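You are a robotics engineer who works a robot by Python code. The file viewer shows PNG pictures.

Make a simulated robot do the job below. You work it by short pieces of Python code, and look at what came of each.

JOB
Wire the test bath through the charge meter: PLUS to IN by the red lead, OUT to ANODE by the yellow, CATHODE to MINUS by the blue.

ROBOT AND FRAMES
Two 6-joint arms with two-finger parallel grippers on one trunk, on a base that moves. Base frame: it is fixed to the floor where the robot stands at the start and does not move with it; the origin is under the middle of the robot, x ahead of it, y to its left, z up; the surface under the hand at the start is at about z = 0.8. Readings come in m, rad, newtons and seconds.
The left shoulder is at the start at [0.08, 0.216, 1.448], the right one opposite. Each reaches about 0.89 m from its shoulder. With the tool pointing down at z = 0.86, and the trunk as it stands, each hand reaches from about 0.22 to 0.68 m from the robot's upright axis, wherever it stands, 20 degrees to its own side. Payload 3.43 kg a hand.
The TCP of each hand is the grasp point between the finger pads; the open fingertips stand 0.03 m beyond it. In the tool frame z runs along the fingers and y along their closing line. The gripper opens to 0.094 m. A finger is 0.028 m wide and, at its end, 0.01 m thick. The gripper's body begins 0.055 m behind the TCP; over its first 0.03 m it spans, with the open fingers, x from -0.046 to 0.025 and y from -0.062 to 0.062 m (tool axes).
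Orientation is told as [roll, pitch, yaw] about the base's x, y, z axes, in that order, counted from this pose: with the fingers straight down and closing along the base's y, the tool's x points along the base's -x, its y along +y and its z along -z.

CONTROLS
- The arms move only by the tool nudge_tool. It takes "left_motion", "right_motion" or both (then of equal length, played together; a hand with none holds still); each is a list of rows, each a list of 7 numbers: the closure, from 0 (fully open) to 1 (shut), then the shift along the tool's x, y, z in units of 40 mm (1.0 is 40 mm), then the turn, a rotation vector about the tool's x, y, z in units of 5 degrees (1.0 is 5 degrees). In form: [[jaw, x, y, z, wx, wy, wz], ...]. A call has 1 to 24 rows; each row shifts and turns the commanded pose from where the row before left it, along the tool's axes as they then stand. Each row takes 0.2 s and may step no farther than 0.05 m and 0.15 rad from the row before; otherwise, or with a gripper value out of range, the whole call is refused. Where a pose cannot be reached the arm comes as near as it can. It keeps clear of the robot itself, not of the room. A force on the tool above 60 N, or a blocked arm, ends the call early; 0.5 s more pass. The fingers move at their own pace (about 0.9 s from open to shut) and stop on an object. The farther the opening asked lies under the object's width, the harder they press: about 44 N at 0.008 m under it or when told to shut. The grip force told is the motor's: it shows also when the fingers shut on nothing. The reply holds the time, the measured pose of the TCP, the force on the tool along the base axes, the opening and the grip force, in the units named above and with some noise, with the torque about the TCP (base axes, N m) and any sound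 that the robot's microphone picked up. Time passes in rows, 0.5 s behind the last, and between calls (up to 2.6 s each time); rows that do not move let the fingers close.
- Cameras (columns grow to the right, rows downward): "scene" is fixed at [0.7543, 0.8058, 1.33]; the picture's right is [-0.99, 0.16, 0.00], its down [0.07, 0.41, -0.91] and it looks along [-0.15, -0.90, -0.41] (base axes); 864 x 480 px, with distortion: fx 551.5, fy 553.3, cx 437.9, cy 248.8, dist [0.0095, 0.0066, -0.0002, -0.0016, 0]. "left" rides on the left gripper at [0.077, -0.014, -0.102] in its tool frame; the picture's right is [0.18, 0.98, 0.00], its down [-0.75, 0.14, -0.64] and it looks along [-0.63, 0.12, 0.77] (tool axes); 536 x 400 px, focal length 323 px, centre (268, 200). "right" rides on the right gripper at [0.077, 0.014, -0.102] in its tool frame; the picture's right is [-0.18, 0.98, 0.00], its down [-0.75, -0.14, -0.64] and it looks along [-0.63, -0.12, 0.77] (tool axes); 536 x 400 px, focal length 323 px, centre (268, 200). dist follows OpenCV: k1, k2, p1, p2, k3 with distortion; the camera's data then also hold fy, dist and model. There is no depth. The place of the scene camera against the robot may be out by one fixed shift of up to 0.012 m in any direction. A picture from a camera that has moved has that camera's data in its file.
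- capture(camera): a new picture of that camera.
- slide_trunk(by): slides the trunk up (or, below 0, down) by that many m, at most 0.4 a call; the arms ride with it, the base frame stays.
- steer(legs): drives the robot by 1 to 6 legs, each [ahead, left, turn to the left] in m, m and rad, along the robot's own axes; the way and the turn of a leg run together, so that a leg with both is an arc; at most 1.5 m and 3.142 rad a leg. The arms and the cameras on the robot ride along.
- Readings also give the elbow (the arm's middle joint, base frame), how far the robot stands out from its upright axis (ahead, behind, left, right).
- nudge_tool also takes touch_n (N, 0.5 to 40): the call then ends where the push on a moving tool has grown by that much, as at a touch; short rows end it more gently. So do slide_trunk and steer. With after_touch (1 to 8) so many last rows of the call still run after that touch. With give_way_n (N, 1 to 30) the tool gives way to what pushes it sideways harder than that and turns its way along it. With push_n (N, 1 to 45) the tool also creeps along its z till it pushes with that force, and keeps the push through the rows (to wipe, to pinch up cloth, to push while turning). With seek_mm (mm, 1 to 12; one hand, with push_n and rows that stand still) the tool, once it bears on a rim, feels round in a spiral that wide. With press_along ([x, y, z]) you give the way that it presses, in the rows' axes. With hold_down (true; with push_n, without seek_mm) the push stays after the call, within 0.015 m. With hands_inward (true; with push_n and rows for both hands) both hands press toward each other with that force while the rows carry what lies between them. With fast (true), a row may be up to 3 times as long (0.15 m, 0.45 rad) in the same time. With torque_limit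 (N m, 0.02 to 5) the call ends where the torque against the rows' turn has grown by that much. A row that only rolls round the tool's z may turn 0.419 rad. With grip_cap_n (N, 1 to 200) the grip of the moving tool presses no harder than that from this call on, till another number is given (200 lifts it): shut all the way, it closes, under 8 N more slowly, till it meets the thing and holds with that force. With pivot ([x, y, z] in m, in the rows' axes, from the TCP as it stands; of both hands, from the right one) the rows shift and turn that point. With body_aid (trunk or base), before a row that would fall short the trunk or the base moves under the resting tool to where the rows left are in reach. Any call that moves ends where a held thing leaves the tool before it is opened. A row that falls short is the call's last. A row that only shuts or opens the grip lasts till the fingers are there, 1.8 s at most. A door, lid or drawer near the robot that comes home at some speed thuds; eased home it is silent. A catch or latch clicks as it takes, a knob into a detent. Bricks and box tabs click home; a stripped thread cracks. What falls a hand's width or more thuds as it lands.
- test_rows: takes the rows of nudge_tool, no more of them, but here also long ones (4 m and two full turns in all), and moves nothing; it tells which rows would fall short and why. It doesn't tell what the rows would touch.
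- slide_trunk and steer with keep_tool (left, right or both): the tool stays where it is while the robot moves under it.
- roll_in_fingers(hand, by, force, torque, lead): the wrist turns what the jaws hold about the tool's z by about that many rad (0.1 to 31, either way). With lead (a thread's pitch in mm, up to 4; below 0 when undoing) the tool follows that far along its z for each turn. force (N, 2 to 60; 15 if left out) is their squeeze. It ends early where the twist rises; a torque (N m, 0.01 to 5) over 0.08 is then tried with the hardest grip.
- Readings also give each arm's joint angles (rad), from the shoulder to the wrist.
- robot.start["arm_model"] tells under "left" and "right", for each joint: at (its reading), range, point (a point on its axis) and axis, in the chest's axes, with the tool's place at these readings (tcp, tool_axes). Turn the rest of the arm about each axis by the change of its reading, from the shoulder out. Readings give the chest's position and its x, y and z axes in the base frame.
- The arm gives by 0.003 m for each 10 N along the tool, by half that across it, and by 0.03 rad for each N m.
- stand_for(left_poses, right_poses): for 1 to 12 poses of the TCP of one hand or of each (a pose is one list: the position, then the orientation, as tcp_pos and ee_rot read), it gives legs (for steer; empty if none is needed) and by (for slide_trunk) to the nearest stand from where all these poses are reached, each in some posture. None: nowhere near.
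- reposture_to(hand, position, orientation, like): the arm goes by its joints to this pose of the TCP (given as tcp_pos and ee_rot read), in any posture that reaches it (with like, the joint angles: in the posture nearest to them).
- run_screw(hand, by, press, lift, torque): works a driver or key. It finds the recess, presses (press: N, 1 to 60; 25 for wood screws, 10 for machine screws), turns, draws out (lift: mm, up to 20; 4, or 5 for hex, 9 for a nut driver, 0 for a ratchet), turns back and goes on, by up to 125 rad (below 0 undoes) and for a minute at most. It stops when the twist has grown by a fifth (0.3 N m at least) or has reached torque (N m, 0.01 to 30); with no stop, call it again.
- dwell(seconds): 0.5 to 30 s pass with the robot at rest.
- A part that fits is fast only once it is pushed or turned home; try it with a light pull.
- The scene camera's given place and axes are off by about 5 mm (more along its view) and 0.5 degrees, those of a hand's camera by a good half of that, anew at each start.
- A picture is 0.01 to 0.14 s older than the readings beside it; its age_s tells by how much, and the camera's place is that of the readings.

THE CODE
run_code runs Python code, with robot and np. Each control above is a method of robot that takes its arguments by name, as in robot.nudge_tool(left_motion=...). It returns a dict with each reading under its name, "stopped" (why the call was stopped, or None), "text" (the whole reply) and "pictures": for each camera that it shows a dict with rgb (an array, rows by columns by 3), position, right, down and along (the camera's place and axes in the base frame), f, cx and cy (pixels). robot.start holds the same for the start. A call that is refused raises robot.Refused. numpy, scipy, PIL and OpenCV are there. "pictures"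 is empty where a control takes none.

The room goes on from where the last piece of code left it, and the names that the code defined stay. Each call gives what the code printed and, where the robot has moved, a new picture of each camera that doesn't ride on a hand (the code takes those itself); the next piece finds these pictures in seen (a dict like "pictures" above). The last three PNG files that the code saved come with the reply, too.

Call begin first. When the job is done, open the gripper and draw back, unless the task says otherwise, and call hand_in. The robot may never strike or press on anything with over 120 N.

Request:
begin()

```text
The code runs in /workdir/runs/start0.
time_s: 0.0
left_tcp_pos: [0.5227, 0.2638, 0.9991]
left_ee_rot: [0.0, 0.002, 0.0]
left_force: [-0.4, 0.0, -0.5]
left_moment: [-0.01, 0.0, 0.02]
left_width: 0.0939
left_grasp_force: 0.2
left_joint angles: [0.11, 0.291, 0.0, 1.691, 0.0, -1.983, -0.11]
left_elbow: [0.2215, 0.2305, 1.1108]
right_tcp_pos: [0.5817, -0.2715, 1.0]
right_ee_rot: [0.001, -0.001, 0.0]
right_force: [0.2, 0.2, 0.8]
right_moment: [0.0, 0.01, 0.03]
right_width: 0.0941
right_grasp_force: 0.1
right_joint angles: [0.112, 0.454, 0.0, 1.442, 0.0, -1.895, -0.112]
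right_elbow: [0.2704, -0.2378, 1.1427]
trunk travel left (down, up): [-0.779, 0.061]
robot x, y, heading: [0.0034, -0.0012, -0.002]
stands out: [0.628, 0.332, 0.327, 0.334]
chest position: [0.0003, -0.0002, 1.4478]
chest axes: [[1.0, 0.0, -0.0003], [0.0, 1.0, 0.0], [0.0003, 0.0, 1.0]]
at 0 s; pictures: scene
```

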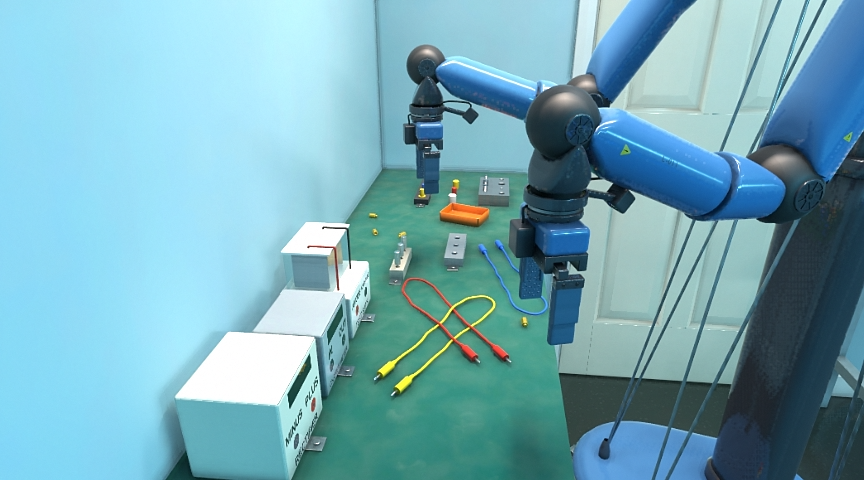

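```python
from PIL import Image
import json
print(robot.start.keys())
for k,v in robot.start.items():
    if k not in ('pictures','text'): print(k, v)
def save(p,name,scale=2,box=None):
    im=Image.fromarray(np.asarray(p['rgb']).astype(np.uint8))
    if box: im=im.crop(box)
    im=im.resize((int(im.width*scale),int(im.height*scale)),Image.LANCZOS)
    im.save(name)
P={}
for c in ['scene','left','right']:
    r=robot.capture(camera=c)
    p=r['pictures'][c]
    P[c]=p
    print(c,{k:v for k,v in p.items() if k!='rgb'})
    save(p,c+'.png')
```

```text
dict_keys(['stopped', 'text', 'time_s', 'left_tcp_pos', 'left_ee_rot', 'left_force', 'left_moment', 'left_width', 'left_grasp_force', 'left_joint angles', 'left_elbow', 'right_tcp_pos', 'right_ee_rot', 'right_force', 'right_moment', 'right_width', 'right_grasp_force', 'right_joint angles', 'right_elbow', 'trunk travel left (down, up)', 'robot x, y, heading', 'stands out', 'chest position', 'chest axes', 'pictures', 'arm_model'])
stopped None
time_s 0.0
left_tcp_pos [0.5227, 0.2638, 0.9991]
left_ee_rot [0.0, 0.002, 0.0]
left_force [-0.4, 0.0, -0.5]
left_moment [-0.01, 0.0, 0.02]
left_width 0.0939
left_grasp_force 0.2
left_joint angles [0.11, 0.291, 0.0, 1.691, 0.0, -1.983, -0.11]
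left_elbow [0.2215, 0.2305, 1.1108]
right_tcp_pos [0.5817, -0.2715, 1.0]
right_ee_rot [0.001, -0.001, 0.0]
right_force [0.2, 0.2, 0.8]
right_moment [0.0, 0.01, 0.03]
right_width 0.0941
right_grasp_force 0.1
right_joint angles [0.112, 0.454, 0.0, 1.442, 0.0, -1.895, -0.112]
right_elbow [0.2704, -0.2378, 1.1427]
trunk travel left (down, up) [-0.779, 0.061]
robot x, y, heading [0.0034, -0.0012, -0.002]
stands out [0.628, 0.332, 0.327, 0.334]
chest position [0.0003, -0.0002, 1.4478]
chest axes [[1.0, 0.0, -0.0003], [0.0, 1.0, 0.0], [0.0003, 0.0, 1.0]]
arm_model {'left': {'at': [0.11048, 0.29164, 0.0, 1.69192, 0.0, -1.98357, -0.11048], 'range': [[-1.8675, 1.8675], [-1.15192, 2.16421], [0.0, 0.0], [0.03491, 2.56563], [-2.86234, 2.86234], [-2.00713, 2.00713], [-3.00197, 3.00197]], 'point': [[0.0796, 0.2156, 0.1021], [0.0796, 0.2156, 0.0002], [0.1107, 0.2191, -0.1039], [0.2185, 0.231, -0.3362], [0.3258, 0.2429, -0.3293], [0.5224, 0.2647, -0.2427], [0.5224, 0.2647, -0.3127]], 'axis': [[-0.0003, 0.0, 1.0], [0.1102, -0.9939, 0.0], [0.0, 0.0, 0.0], [0.1102, -0.9939, 0.0], [-0.9104, -0.101, -0.4013], [0.1102, -0.9939, 0.0], [-0.0003, 0.0, 1.0]], 'slides': [False, False, False, False, False, False, False], 'tcp': [0.5224, 0.2647, -0.4477], 'tool_axes': [[-1.0, 0.0, -0.0003], [0.0, 1.0, 0.0], [0.0003, 0.0, -1.0]]}, 'right': {'at': [0.11135, 0.45413, 0.0, 1.44182, 0.0, -1.89595, -0.11135], 'range': [[-1.8675, 1.8675], [-1.15192, 2.16421], [0.0, 0.0], [0.03491, 2.56563], [-2.86234, 2.86234], [-2.00713, 2.00713], [-3.00197, 3.00197]], 'point': [[0.0796, -0.2156, 0.1021], [0.0796, -0.2156, 0.0002], [0.1271, -0.2209, -0.0975], [0.2708, -0.237, -0.3092], [0.3782, -0.249, -0.3118], [0.5816, -0.2717, -0.2427], [0.5816, -0.2717, -0.3127]], 'axis': [[0.0003, 0.0, -1.0], [-0.1111, -0.9938, 0.0],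 [0.0, 0.0, 0.0], [-0.1111, -0.9938, 0.0], [0.9416, -0.1053, 0.3197], [-0.1111, -0.9938, 0.0], [0.0002, 0.0, -1.0]], 'slides': [False, False, False, False, False, False, False], 'tcp': [0.5816, -0.2717, -0.4477], 'tool_axes': [[-1.0, 0.0, -0.0002], [0.0, 1.0, 0.0], [0.0002, 0.0, -1.0]]}}
scene {'position': array([0.7543, 0.8058, 1.33  ]), 'right': array([-0.9863,  0.1647,  0.    ]), 'down': array([ 0.0681,  0.408 , -0.9104]), 'along': array([-0.1499, -0.898 , -0.4137]), 'f': 551.5, 'cx': 437.9, 'cy': 248.8, 'fy': 553.3, 'dist': array([ 0.0095,  0.0066, -0.0002, -0.0016,  0.    ]), 'model': 'radial', 'age_s': 0.04}
left {'position': array([0.4452, 0.2476, 1.1   ]), 'right': array([-1.837e-01,  9.830e-01,  1.000e-04]), 'down': array([0.7539, 0.1409, 0.6417]), 'along': array([ 0.6308,  0.118 , -0.7669]), 'f': 323.3, 'cx': 268.0, 'cy': 200.0, 'age_s': 0.039}
right {'position': array([ 0.5051, -0.2575,  1.1   ]), 'right': array([ 1.833e-01,  9.830e-01, -7.000e-04]), 'down': array([ 0.7552, -0.1404,  0.6403]), 'along': array([ 0.6293, -0.1178, -0.7682]), 'f': 323.3, 'cx': 268.0, 'cy': 200.0, 'age_s': 0.023}
at 0 s; pictures: scene.png, left.png, right.png
```

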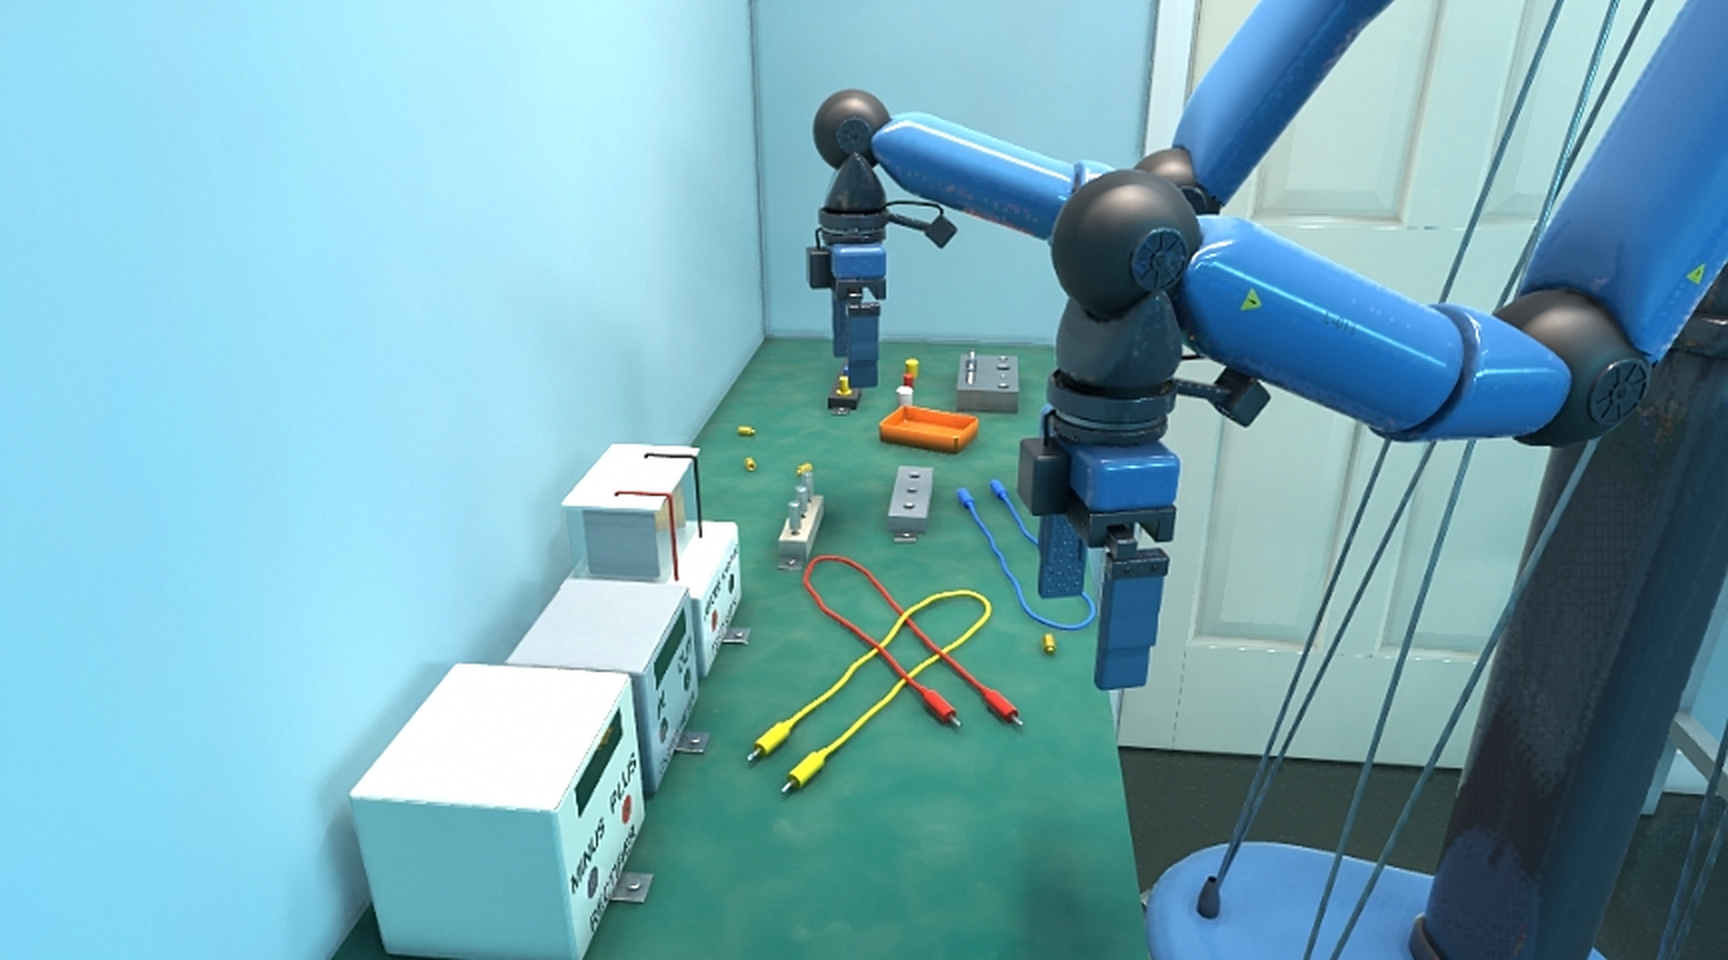

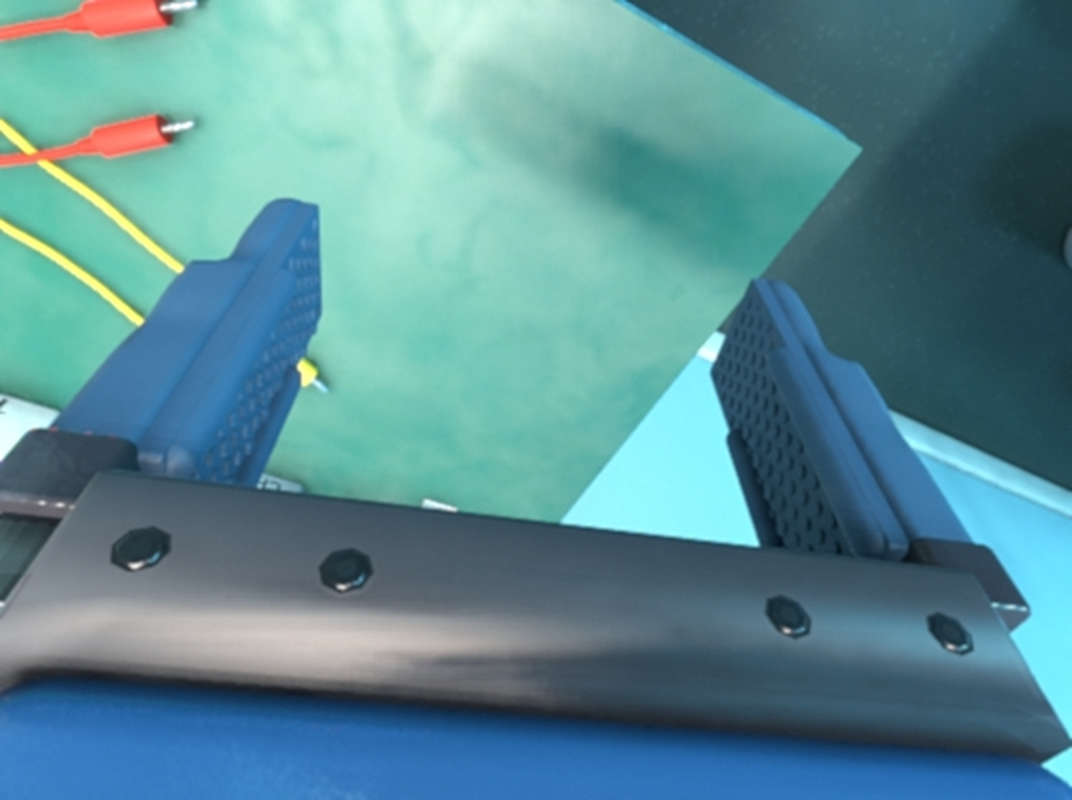

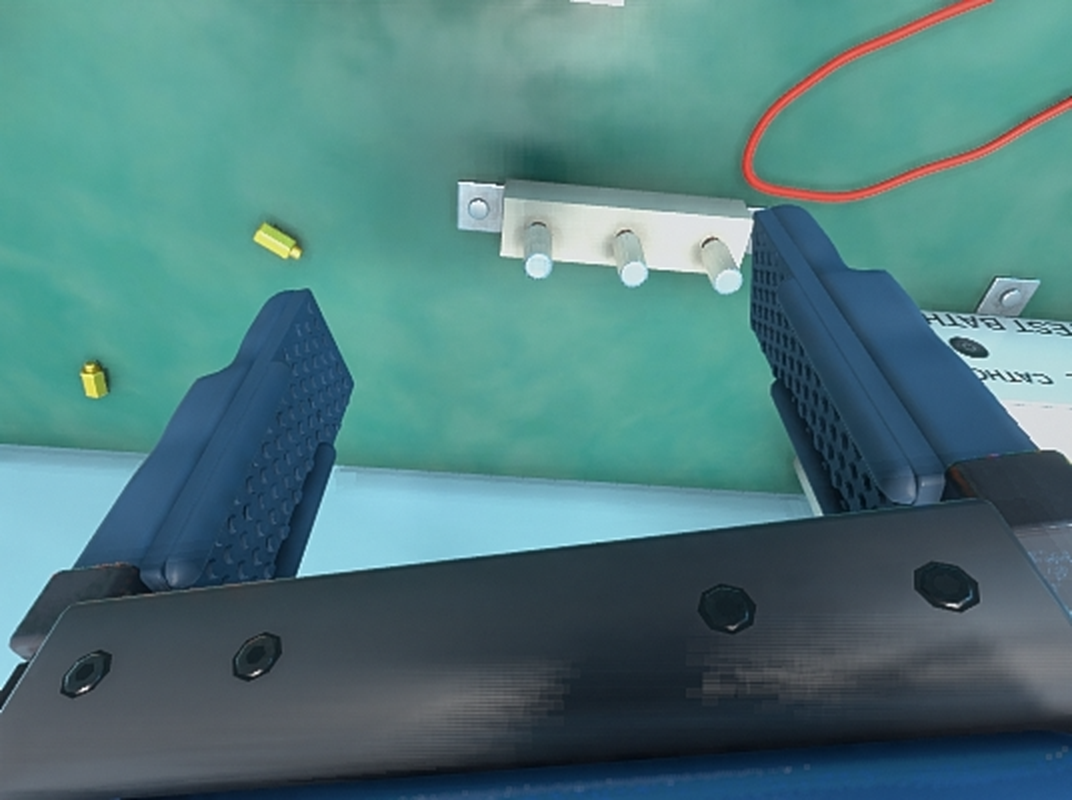

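```python
import cv2
from scipy.spatial.transform import Rotation as Rot
np.set_printoptions(precision=4,suppress=True,linewidth=160)
def ray(p,u,v):
    fy=p.get('fy',p['f'])
    if 'dist' in p:
        K=np.array([[p['f'],0,p['cx']],[0,fy,p['cy']],[0,0,1.]])
        x,y=cv2.undistortPoints(np.array([[[u,v]]],float),K,np.array(p['dist'],float))[0,0]
    else:
        x=(u-p['cx'])/p['f']; y=(v-p['cy'])/fy
    d=np.array(p['along'])+x*np.array(p['right'])+y*np.array(p['down'])
    return np.array(p['position'],float),d/np.linalg.norm(d)
def onz(p,u,v,z=0.8):
    o,d=ray(p,u,v); return o+d*(z-o[2])/d[2]
def onplane(p,u,v,p0,n):
    o,d=ray(p,u,v); return o+d*np.dot(np.array(p0)-o,n)/np.dot(d,n)
def proj(p,X):
    X=np.array(X,float)-p['position']
    x=X@p['right']/(X@p['along']); y=X@p['down']/(X@p['along'])
    if 'dist' in p:
        k1,k2,p1,p2,k3=p['dist']; r2=x*x+y*y; f=1+k1*r2+k2*r2*r2
        x,y=x*f+2*p1*x*y+p2*(r2+2*x*x), y*f+p1*(r2+2*y*y)+2*p2*x*y
    return np.array([p['cx']+p['f']*x,p['cy']+p.get('fy',p['f'])*y])
def tri(obs):
    A=np.zeros((3,3));b=np.zeros(3);R=[]
    for p,u,v in obs:
        o,d=ray(p,u,v); M=np.eye(3)-np.outer(d,d); A+=M;b+=M@o;R.append((o,M))
    X=np.linalg.solve(A,b)
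    return X,[round(float(np.linalg.norm(M@(X-o))),4) for o,M in R]
S=P['scene']
for n,(u,v) in dict(y1=(772,740),y2=(805,771),r1=(938,706),r2=(1000,705),b1=(965,498),b2=(998,490),rect_fl=(585,957),rect_fr=(648,850),met_fl=(653,795),met_fr=(700,715),bath_l=(705,677),bath_r=(742,610),edge1=(1140,950),edge2=(1100,600),wall=(340,950),wall2=(765,340),brass=(1048,645),yloop=(985,600),rloop=(830,558),bloop=(1070,628),pegs=(795,555),gray=(908,530)).items():
    print(n,onz(S,u/2,v/2,0.805 if n[0] in 'yrb' and len(n)==2 else 0.8))
print(tri([(S,938/2,706/2),(P['left'],128/2,137/2)]))
print(tri([(S,1000/2,705/2),(P['left'],125/2,17/2)]))
print(tri([(S,791/2,564/2),(P['right'],478/2,208/2)]))
print(tri([(S,738/2,635/2),(P['right'],1010/2,297/2)]))
print(tri([(S,732/2,583/2),(P['right'],968/2,347/2)]))
save(S,'a.png',4,(160,200,400,480))
save(S,'b.png',5,(360,210,580,410))
```

```text
y1 [0.718  0.0999 0.805 ]
y2 [0.6968 0.1415 0.805 ]
r1 [0.5814 0.0774 0.805 ]
r2 [0.5312 0.0844 0.805 ]
b1 [ 0.4631 -0.3158  0.805 ]
b2 [ 0.4197 -0.3314  0.805 ]
rect_fl [0.8462 0.2879 0.8   ]
rect_fr [0.8107 0.201  0.8   ]
met_fl [0.8083 0.1439 0.8   ]
met_fr [0.7725 0.0506 0.8   ]
bath_l [ 0.7672 -0.004   0.8   ]
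bath_r [ 0.7297 -0.1121  0.8   ]
edge1 [0.5125 0.3388 0.8   ]
edge2 [ 0.388  -0.0741  0.8   ]
wall [0.9932 0.2569 0.8   ]
wall2 [ 0.6412 -1.0084  0.8   ]
brass [ 0.4622 -0.0045  0.8   ]
yloop [ 0.4975 -0.0924  0.8   ]
rloop [ 0.6339 -0.2036  0.8   ]
bloop [ 0.4332 -0.0293  0.8   ]
pegs [ 0.669  -0.2163  0.8   ]
gray [ 0.5416 -0.2548  0.8   ]
(array([0.5778, 0.0803, 0.8016]), [0.0057, 0.0057])
(array([0.5278, 0.0905, 0.8041]), [0.0061, 0.0061])
(array([ 0.6604, -0.3227,  0.7307]), [0.0053, 0.0053])
(array([ 0.7298, -0.0474,  0.8077]), [0.0075, 0.0075])
(array([ 0.732 , -0.0833,  0.8407]), [0.0073, 0.0073])
at 0 s; pictures: a.png, b.png
```

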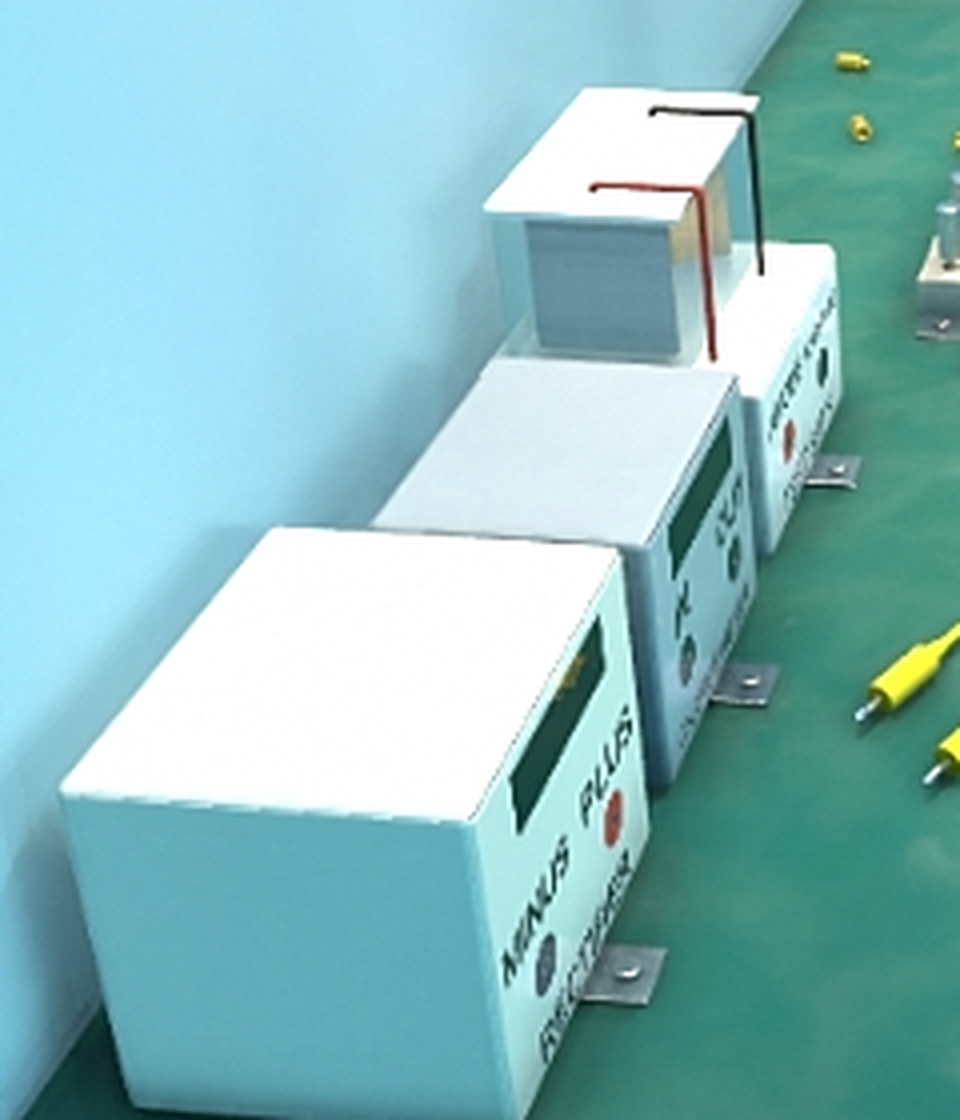

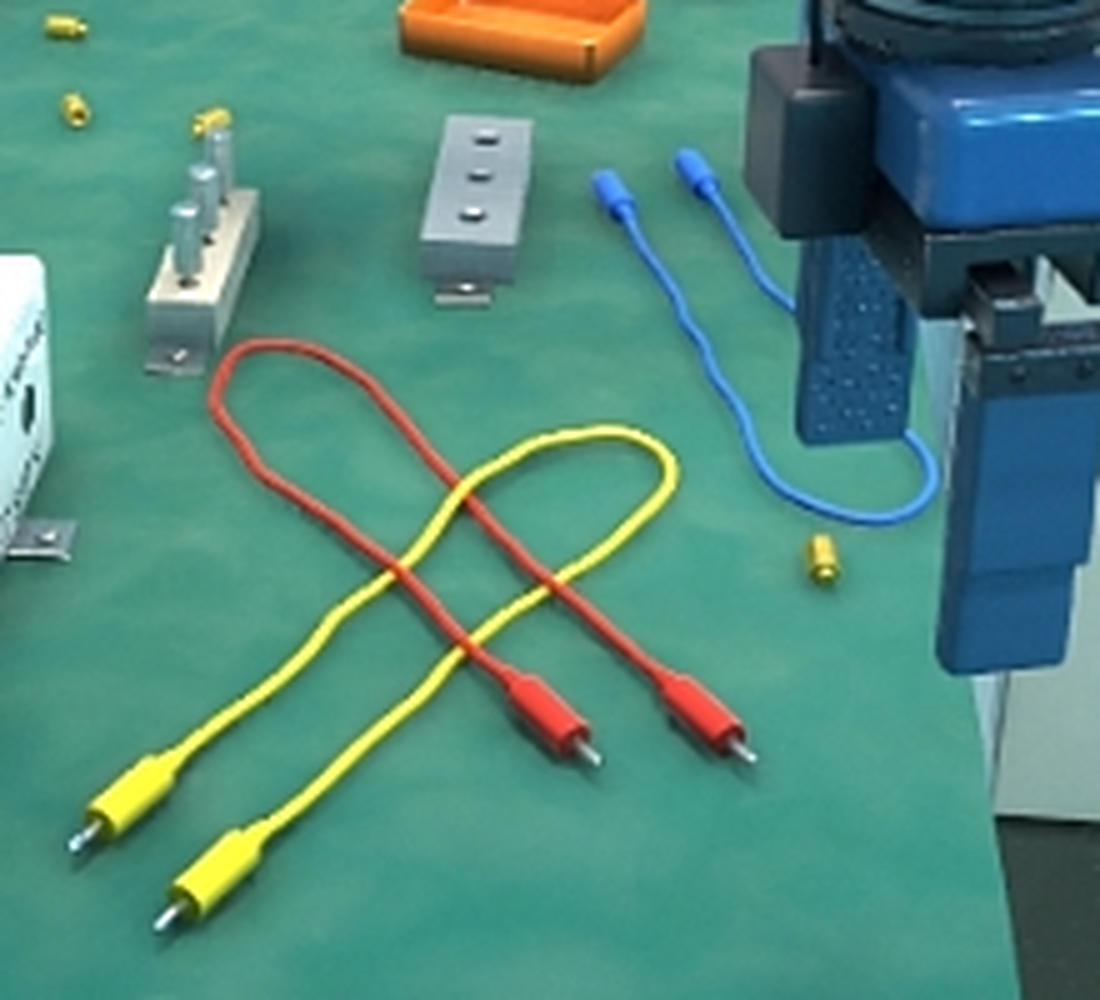

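```python
R0=np.diag([-1.,1,-1])
def Rof(rpy): return Rot.from_euler('xyz',rpy).as_matrix()@R0
def rpyof(R): return Rot.from_matrix(R@R0.T).as_euler('xyz')
ST={'r':robot.start}
JAW={'left':0.0,'right':0.0}
def upd(r):
    if 'left_tcp_pos' in r: ST['r']=r
    return r
def pose(h):
    r=ST['r']; return np.array(r[h+'_tcp_pos'],float),Rof(r[h+'_ee_rot'])
def mkrows(p0,Ra,wps,jaw,step=0.03,astep=0.1):
    rows=[]
    for p1,Rb in wps:
        p1=np.array(p1,float)
        rv=Rot.from_matrix(Ra.T@Rb).as_rotvec()
        n=max(1,int(np.ceil(max(np.linalg.norm(p1-p0)/step,np.linalg.norm(rv)/astep))))
        Rc=Ra
        for i in range(n):
            d=Rc.T@((p1-p0)/n)
            rows.append([jaw,*(d/0.04),*(np.degrees(rv/n)/5)])
            Rc=Rc@Rot.from_rotvec(rv/n).as_matrix()
        p0,Ra=p1,Rb
    return [[float(x) for x in r] for r in rows]
def show(h,r=None):
    r=r or ST['r']
    print(h,'t',r['time_s'],'pos',r[h+'_tcp_pos'],'rot',r[h+'_ee_rot'],'F',r[h+'_force'],'M',r[h+'_moment'],'w',r[h+'_width'],'g',r[h+'_grasp_force'],'stop',r['stopped'])
def test(h,wps):
    p0,Ra=pose(h)
    rows=mkrows(p0,Ra,wps,JAW[h],step=0.15,astep=0.3)
    return robot.test_rows(**{h+'_motion':rows})
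def go(h,wps,step=0.03,astep=0.1,quiet=False,**kw):
    p0,Ra=pose(h)
    rows=mkrows(p0,Ra,wps,JAW[h],step,astep)
    for i in range(0,len(rows),24):
        r=upd(robot.nudge_tool(**{h+'_motion':rows[i:i+24]},**kw))
        if r['stopped']: break
    if not quiet: show(h,r)
    return r
def cap(c,name=None,scale=2,flip=True):
    r=robot.capture(camera=c); upd(r); p=r['pictures'][c]
    if name: save(p,name,scale)
    return p
t=test('left',[([0.52,0.05,1.05],Rof([0,0,-0.35]))]); print(t['text'])
```

```text
left hand would fall short: row 1, 2 (row 1: joint 5 at its end (1 is at the shoulder); short by 0.062 m and 0.087 rad; the last pose is in reach with the trunk moved by 0.05 m; with body_aid the robot looks for a place from which the rows are in reach)
at 0 s; pictures: scene
```

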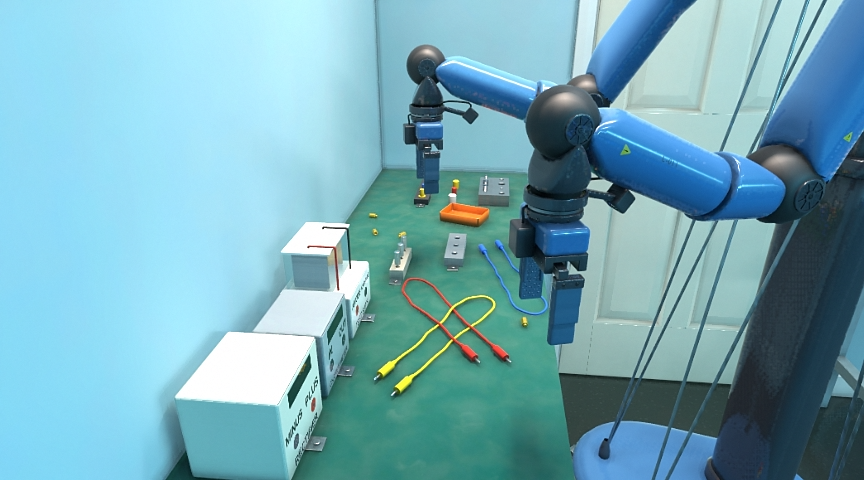

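```python
from scipy.optimize import least_squares
AM=robot.start['arm_model']
def fk(h,q,chest=None,CR=None,pts=False):
    m=AM[h]
    if chest is None:
        chest=np.array(ST['r']['chest position']); CR=np.array(ST['r']['chest axes']).T
    R=np.eye(3);t=np.zeros(3);PP=[]
    for i in range(7):
        a=np.array(m['axis'][i]);pt=np.array(m['point'][i])
        PP.append(chest+CR@(R@pt+t))
        if i==2: continue
        Ri=Rot.from_rotvec(a/np.linalg.norm(a)*(q[i]-m['at'][i])).as_matrix()
        t=t+R@(pt-Ri@pt); R=R@Ri
    p=chest+CR@(R@np.array(m['tcp'])+t); Rt=CR@R@np.array(m['tool_axes']).T
    return (p,Rt,PP) if pts else (p,Rt)
def ik(h,p,R,q0=None,chest=None,CR=None):
    m=AM[h]; idx=[0,1,3,4,5,6]
    q0=np.array(ST['r'][h+'_joint angles'] if q0 is None else q0,float)
    lo=np.array([m['range'][i][0] for i in idx]);hi=np.array([m['range'][i][1] for i in idx])
    def f(x):
        q=np.zeros(7);q[idx]=x
        pp,RR=fk(h,q,chest,CR)
        return np.r_[pp-p,0.2*Rot.from_matrix(RR@R.T).as_rotvec()]
    s=least_squares(f,np.clip(q0[idx],lo+1e-3,hi-1e-3),bounds=(lo,hi))
    q=np.zeros(7);q[idx]=s.x
    return q,float(np.linalg.norm(s.fun))
print(ik('left',np.array([0.55,0.05,1.0]),Rof([0,-0.1,-0.35])))
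r=go('left',[([0.55,0.2,1.0],Rof([0,-0.1,-0.2])),([0.55,0.05,1.0],Rof([0,-0.1,-0.35]))])
L1=cap('left','l1.png')
print(r['text'])
```

```text
(array([-0.3378,  0.378 ,  0.    ,  1.5592,  0.0013, -1.8372, -0.0118]), 9.490241072902057e-11)
left t 2.5 pos [0.5497, 0.0505, 1.0005] rot [0.004, -0.098, -0.348] F [-0.4, 0.7, -0.9] M [0.02, 0.0, 0.02] w 0.0939 g 0.1 stop None
time_s: 2.5
left_tcp_pos: [0.5497, 0.0505, 1.0005]
left_ee_rot: [0.004, -0.098, -0.348]
left_force: [-0.4, 0.7, -0.9]
left_moment: [0.02, 0.0, 0.02]
left_width: 0.0939
left_grasp_force: 0.1
left_joint angles: [-0.34, 0.379, 0.0, 1.562, -0.003, -1.841, -0.009]
left_elbow: [0.2377, 0.158, 1.1242]
right_tcp_pos: [0.5819, -0.2714, 0.9997]
right_ee_rot: [0.001, -0.001, 0.0]
right_force: [1.6, -0.3, 0.2]
right_moment: [0.01, -0.03, -0.01]
right_width: 0.0941
right_grasp_force: 0.1
right_joint angles: [0.112, 0.456, 0.0, 1.44, 0.0, -1.895, -0.112]
right_elbow: [0.2704, -0.2378, 1.1427]
left joints allow a turn about the tool's z of: [2.967, -2.967]
trunk travel left (down, up): [-0.779, 0.061]
robot x, y, heading: [0.0034, -0.0012, -0.002]
stands out: [0.628, 0.332, 0.305, 0.334]
chest position: [0.0002, 0.0001, 1.4478]
chest axes: [[1.0, 0.0, -0.0002], [0.0, 1.0, -0.0002], [0.0002, 0.0002, 1.0]]
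at 2 s; pictures: scene, l1.png
```

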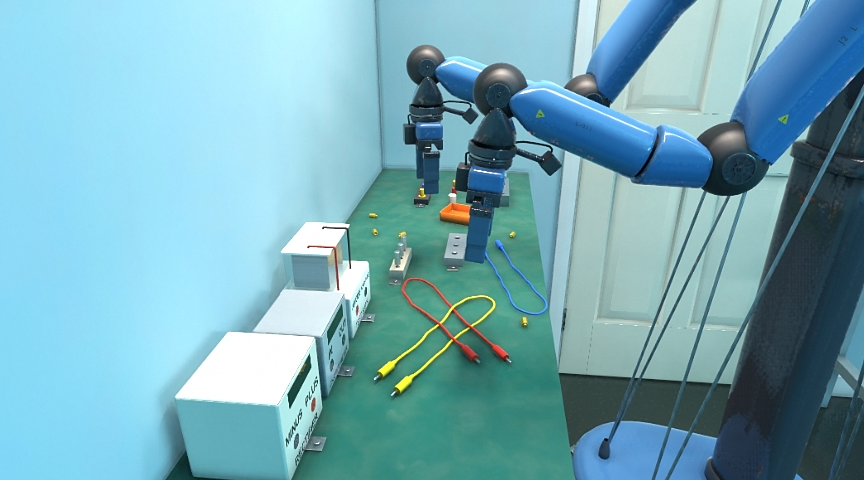

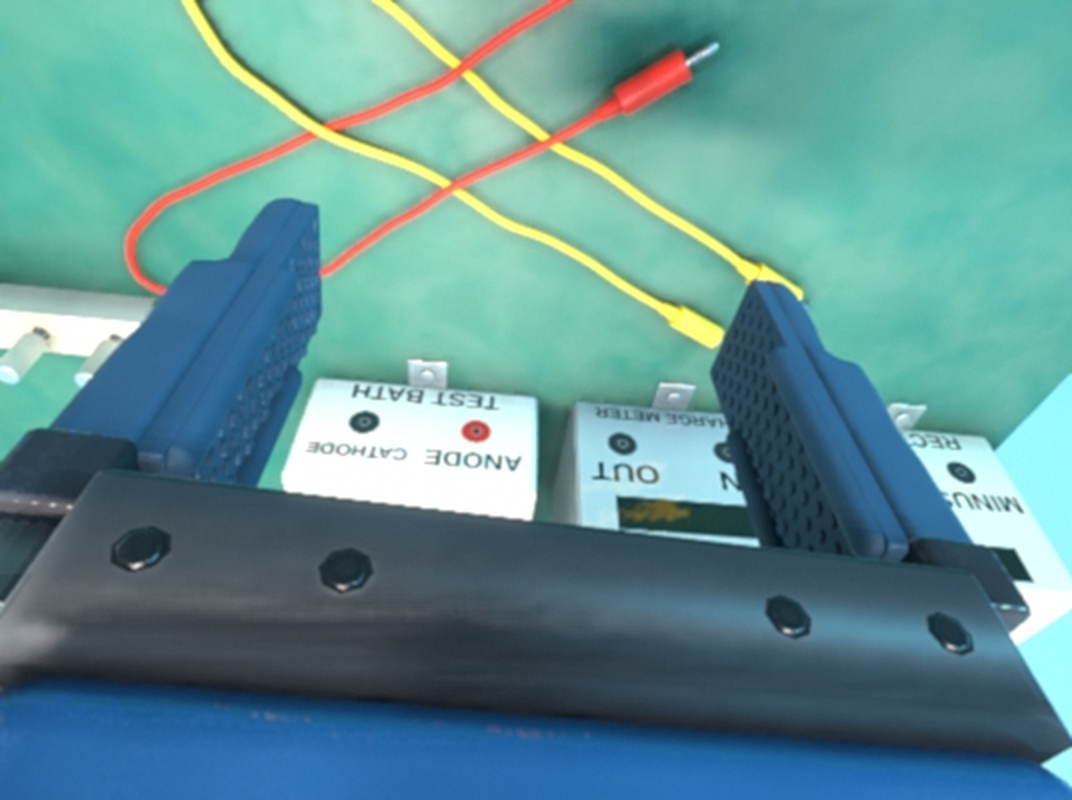

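```python
YAW=-0.35
U=np.array([np.cos(YAW),np.sin(YAW),0]);V=np.array([-np.sin(YAW),np.cos(YAW),0]);Z=np.array([0,0,1.])
Rv=Rof([0,-0.52,YAW])
r=go('left',[([0.66,0.04,0.92],Rv)]); L2=cap('left','l2.png')
r=go('left',[([0.70,0.15,0.92],Rv)]); L3=cap('left','l3.png')
r=go('left',[([0.73,0.24,0.92],Rv)]); L4=cap('left','l4.png')
```

```text
left t 4.0 pos [0.6598, 0.0412, 0.9206] rot [-0.001, -0.521, -0.354] F [-0.4, 0.2, 0.1] M [-0.01, -0.01, 0.0] w 0.0939 g 0.0 stop None
left t 5.4 pos [0.7033, 0.1484, 0.9183] rot [-0.003, -0.519, -0.347] F [1.1, 0.1, 0.4] M [0.02, 0.02, -0.01] w 0.0939 g 0.2 stop None
left t 6.7 pos [0.7276, 0.2398, 0.9208] rot [-0.001, -0.519, -0.347] F [0.1, -0.1, -1.0] M [-0.03, -0.02, -0.01] w 0.0939 g 0.1 stop None
at 7 s; pictures: scene, l2.png, l3.png, l4.png
```

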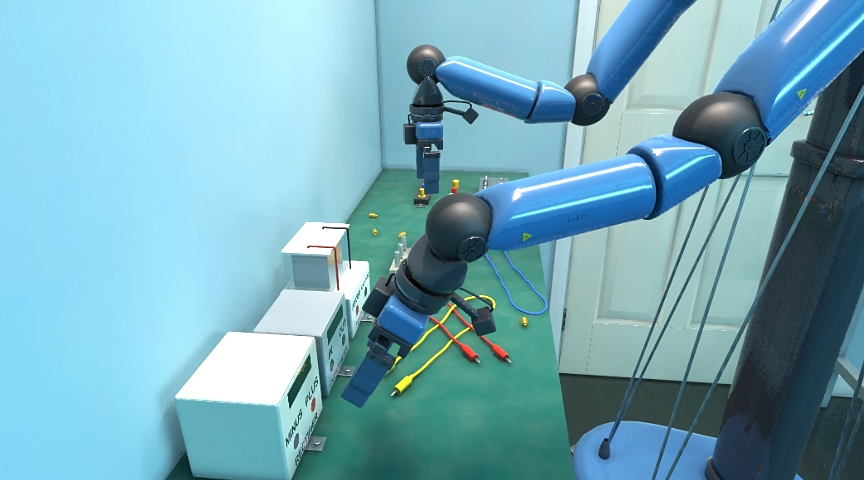

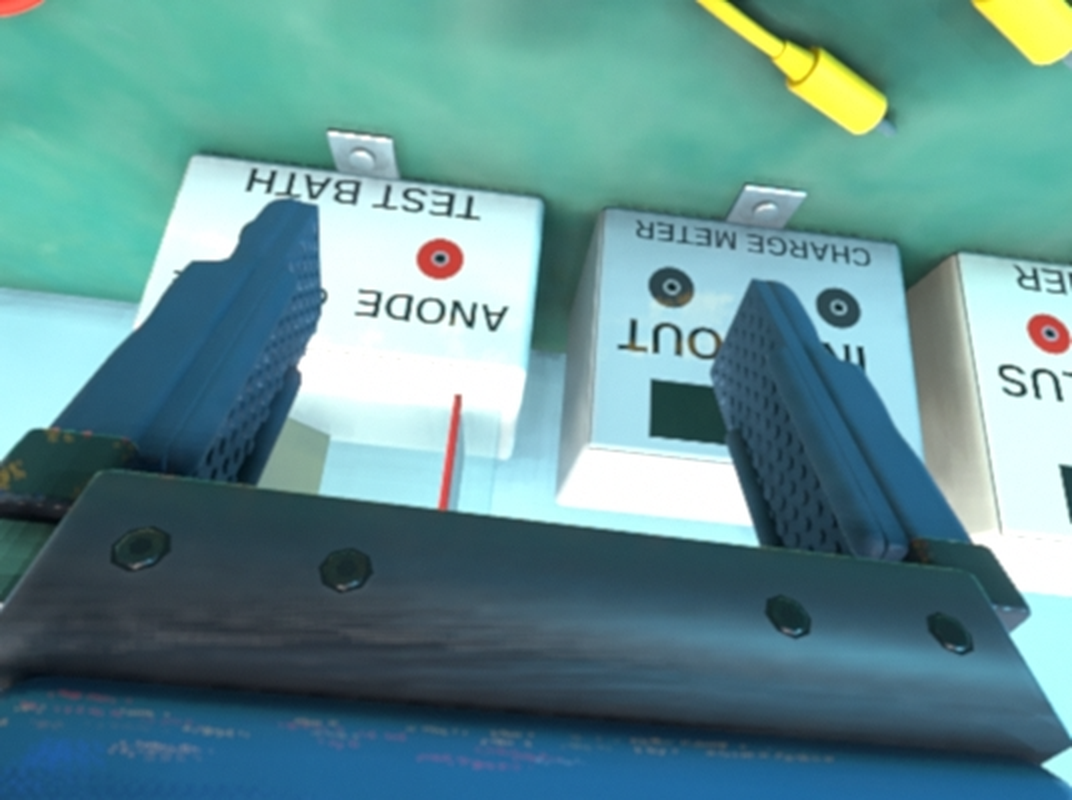

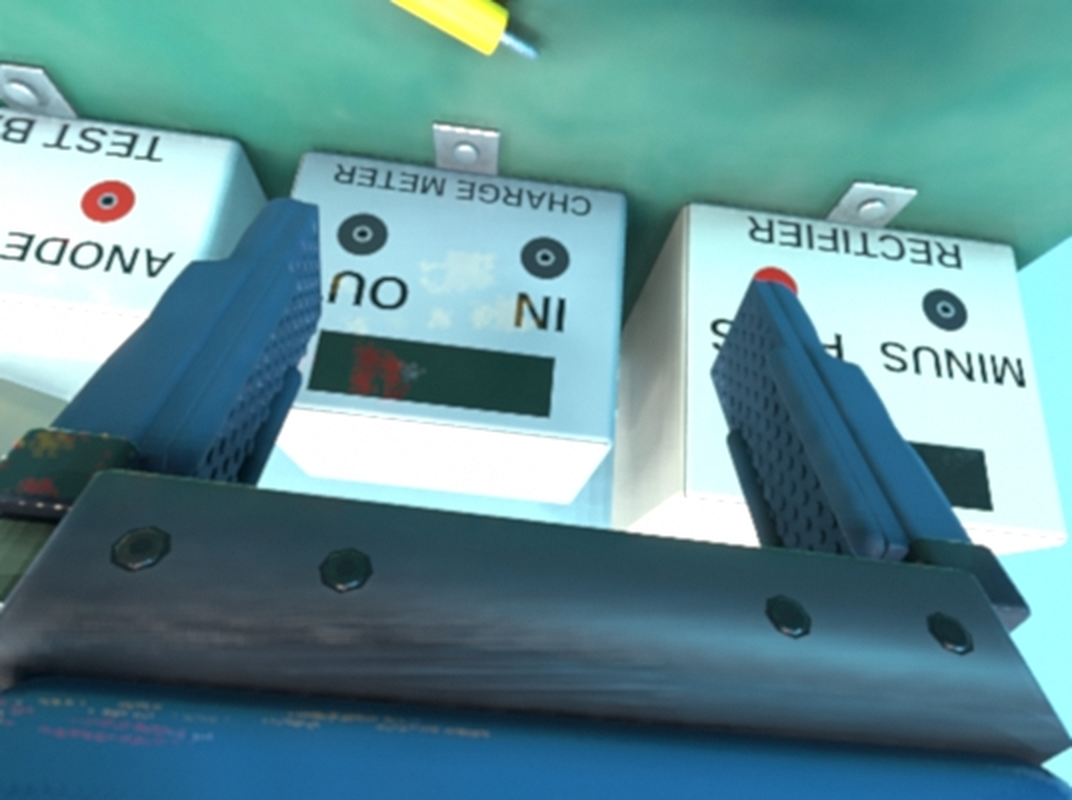

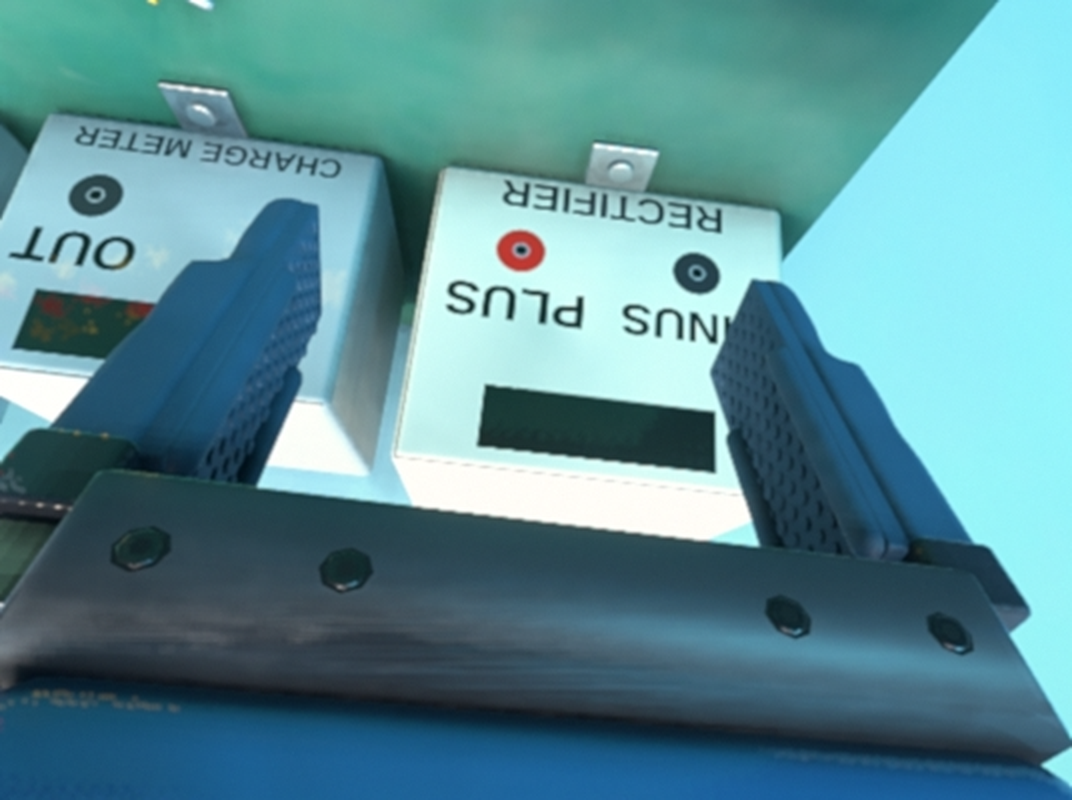

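```python
r=go('left',[([0.66,0.1,0.92],Rv),([0.63,-0.03,0.92],Rv)]); L5=cap('left','l5.png')
def T(*a): return tri([(p,u/2,v/2) for p,u,v in a])
print('ANODE',T((L1,476,431),(L2,440,259),(L3,108,201)))
print('OUT',T((L1,622,443),(L2,671,287),(L3,362,234),(L4,96,194)))
print('IN',T((L2,838,307),(L3,545,258)))
print('PLUS',T((L2,1050,333),(L4,521,250)))
print('MINUS',T((L1,961,472),(L3,944,310),(L4,697,273)))
print('screw bath',T((L1,428,374),(L2,362,157),(L3,20,92)))
print('screw meter',T((L1,675,395),(L2,765,208),(L3,465,152),(L4,200,113)))
print('screw rect',T((L3,872,208),(L4,620,170)))
print('meter corner',T((L2,605,208),(L3,303,153),(L4,49,114)))
print('meter corner',T((L2,900,243),(L3,627,193),(L4,383,155)))
print('rect corner',T((L2,958,253),(L3,689,204),(L4,441,167)))
print('rect corner',T((L3,1013,244),(L4,780,211)))
print('rect top',T((L3,685,495),(L4,395,455)))
print('meter top',T((L3,610,442),(L4,325,401)))
```

```text
left t 9.5 pos [0.6294, -0.0276, 0.9208] rot [0.003, -0.525, -0.352] F [-0.5, 0.1, 0.4] M [0.0, -0.01, 0.02] w 0.0939 g 0.0 stop None
ANODE (array([ 0.742 , -0.0226,  0.8355]), [0.0004, 0.0006, 0.0002])
OUT (array([0.7657, 0.0634, 0.8355]), [0.0006, 0.0006, 0.0006, 0.0004])
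IN (array([0.7856, 0.1277, 0.834 ]), [0.0006, 0.0006])
PLUS (array([0.8064, 0.2098, 0.8354]), [0.0006, 0.0006])
MINUS (array([0.8254, 0.2735, 0.8355]), [0.0007, 0.0009, 0.0002])
screw bath (array([ 0.7196, -0.0502,  0.8049]), [0.0003, 0.0008, 0.0005])
screw meter (array([0.7618, 0.0989, 0.8042]), [0.0003, 0.0011, 0.0008, 0.0009])
screw rect (array([0.8005, 0.245 , 0.8068]), [0.0002, 0.0002])
meter corner (array([0.7577, 0.037 , 0.8037]), [0.0008, 0.0006, 0.0002])
meter corner (array([0.7921, 0.1553, 0.801 ]), [0.0007, 0.0008, 0.0004])
rect corner (array([0.7964, 0.1781, 0.8042]), [0.001, 0.0013, 0.0009])
rect corner (array([0.8326, 0.3051, 0.8028]), [0.0006, 0.0006])
rect top (array([0.7962, 0.1794, 0.9185]), [0.0, 0.0])
meter top (array([0.7896, 0.1551, 0.9034]), [0.0002, 0.0002])
at 9 s; pictures: scene, l5.png
```

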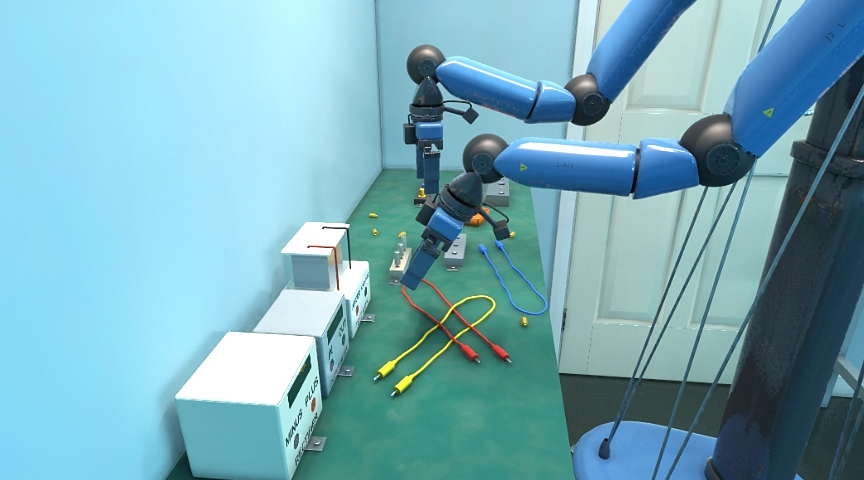

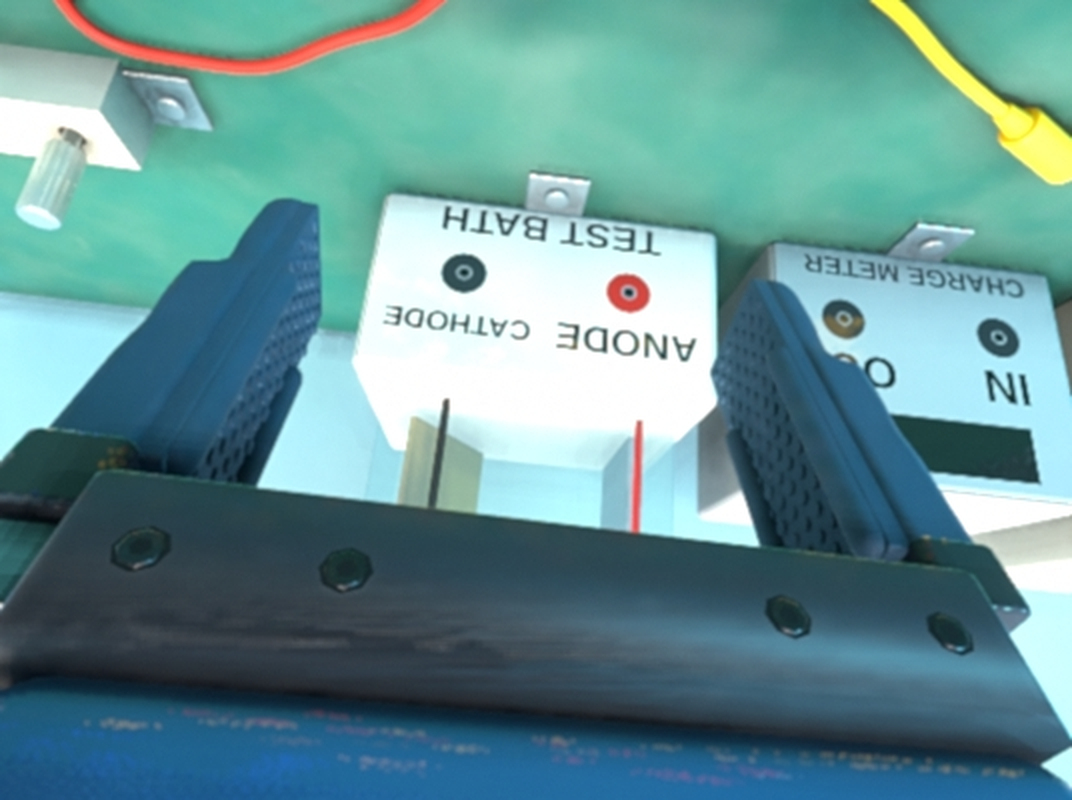

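```python
print('CATHODE',T((L1,363,422),(L5,464,273)))
print('IN',T((L2,838,307),(L3,545,258),(L5,998,337)))
print('ANODE',T((L1,476,431),(L2,440,259),(L3,108,201),(L5,628,293)))
YAW=-0.275
U=np.array([np.cos(YAW),np.sin(YAW),0]);V=np.array([-np.sin(YAW),np.cos(YAW),0])
for p,rp in [([0.47,0.03,0.93],[0,0,YAW])]:
    print(ik('left',np.array(p),Rof(rp)))
for p,rp in [([0.38,-0.22,0.93],[0,0,YAW])]:
    print(ik('right',np.array(p),Rof(rp)))
r=go('left',[([0.50,0.03,0.93],Rof([0,0,YAW]))]); L6=cap('left','l6.png')
r=go('left',[([0.58,0.16,0.93],Rof([0,0,YAW]))]); L7=cap('left','l7.png')
r=go('right',[([0.38,-0.2,0.93],Rof([0,0,YAW]))]); R1=cap('right','r1.png')
```

```text
CATHODE (array([ 0.7223, -0.0847,  0.8374]), [0.0015, 0.0015])
IN (array([0.7834, 0.1279, 0.8354]), [0.0009, 0.0007, 0.0006])
ANODE (array([ 0.7406, -0.0214,  0.8365]), [0.0011, 0.0006, 0.0002, 0.001])
(array([-0.4434,  0.2164,  0.    ,  1.574 ,  0.    , -1.7905,  0.1684]), 1.255683156101769e-12)
(array([ 0.0137, -0.1441,  0.    ,  1.9911,  0.    , -1.8469,  0.2613]), 2.1553039025044587e-08)
left t 11.1 pos [0.4977, 0.0305, 0.9299] rot [-0.001, -0.001, -0.275] F [-0.8, -0.5, -0.6] M [-0.02, 0.05, 0.02] w 0.0939 g 0.1 stop None
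left t 12.9 pos [0.5824, 0.16, 0.9304] rot [-0.001, 0.0, -0.275] F [-0.4, -0.1, 0.4] M [0.03, -0.02, -0.04] w 0.0939 g 0.0 stop None
right t 15.0 pos [0.3783, -0.2008, 0.9297] rot [0.002, 0.0, -0.272] F [0.2, -0.1, 0.2] M [-0.02, -0.03, 0.0] w 0.0941 g 0.2 stop None
at 15 s; pictures: scene, l6.png, l7.png, r1.png
```

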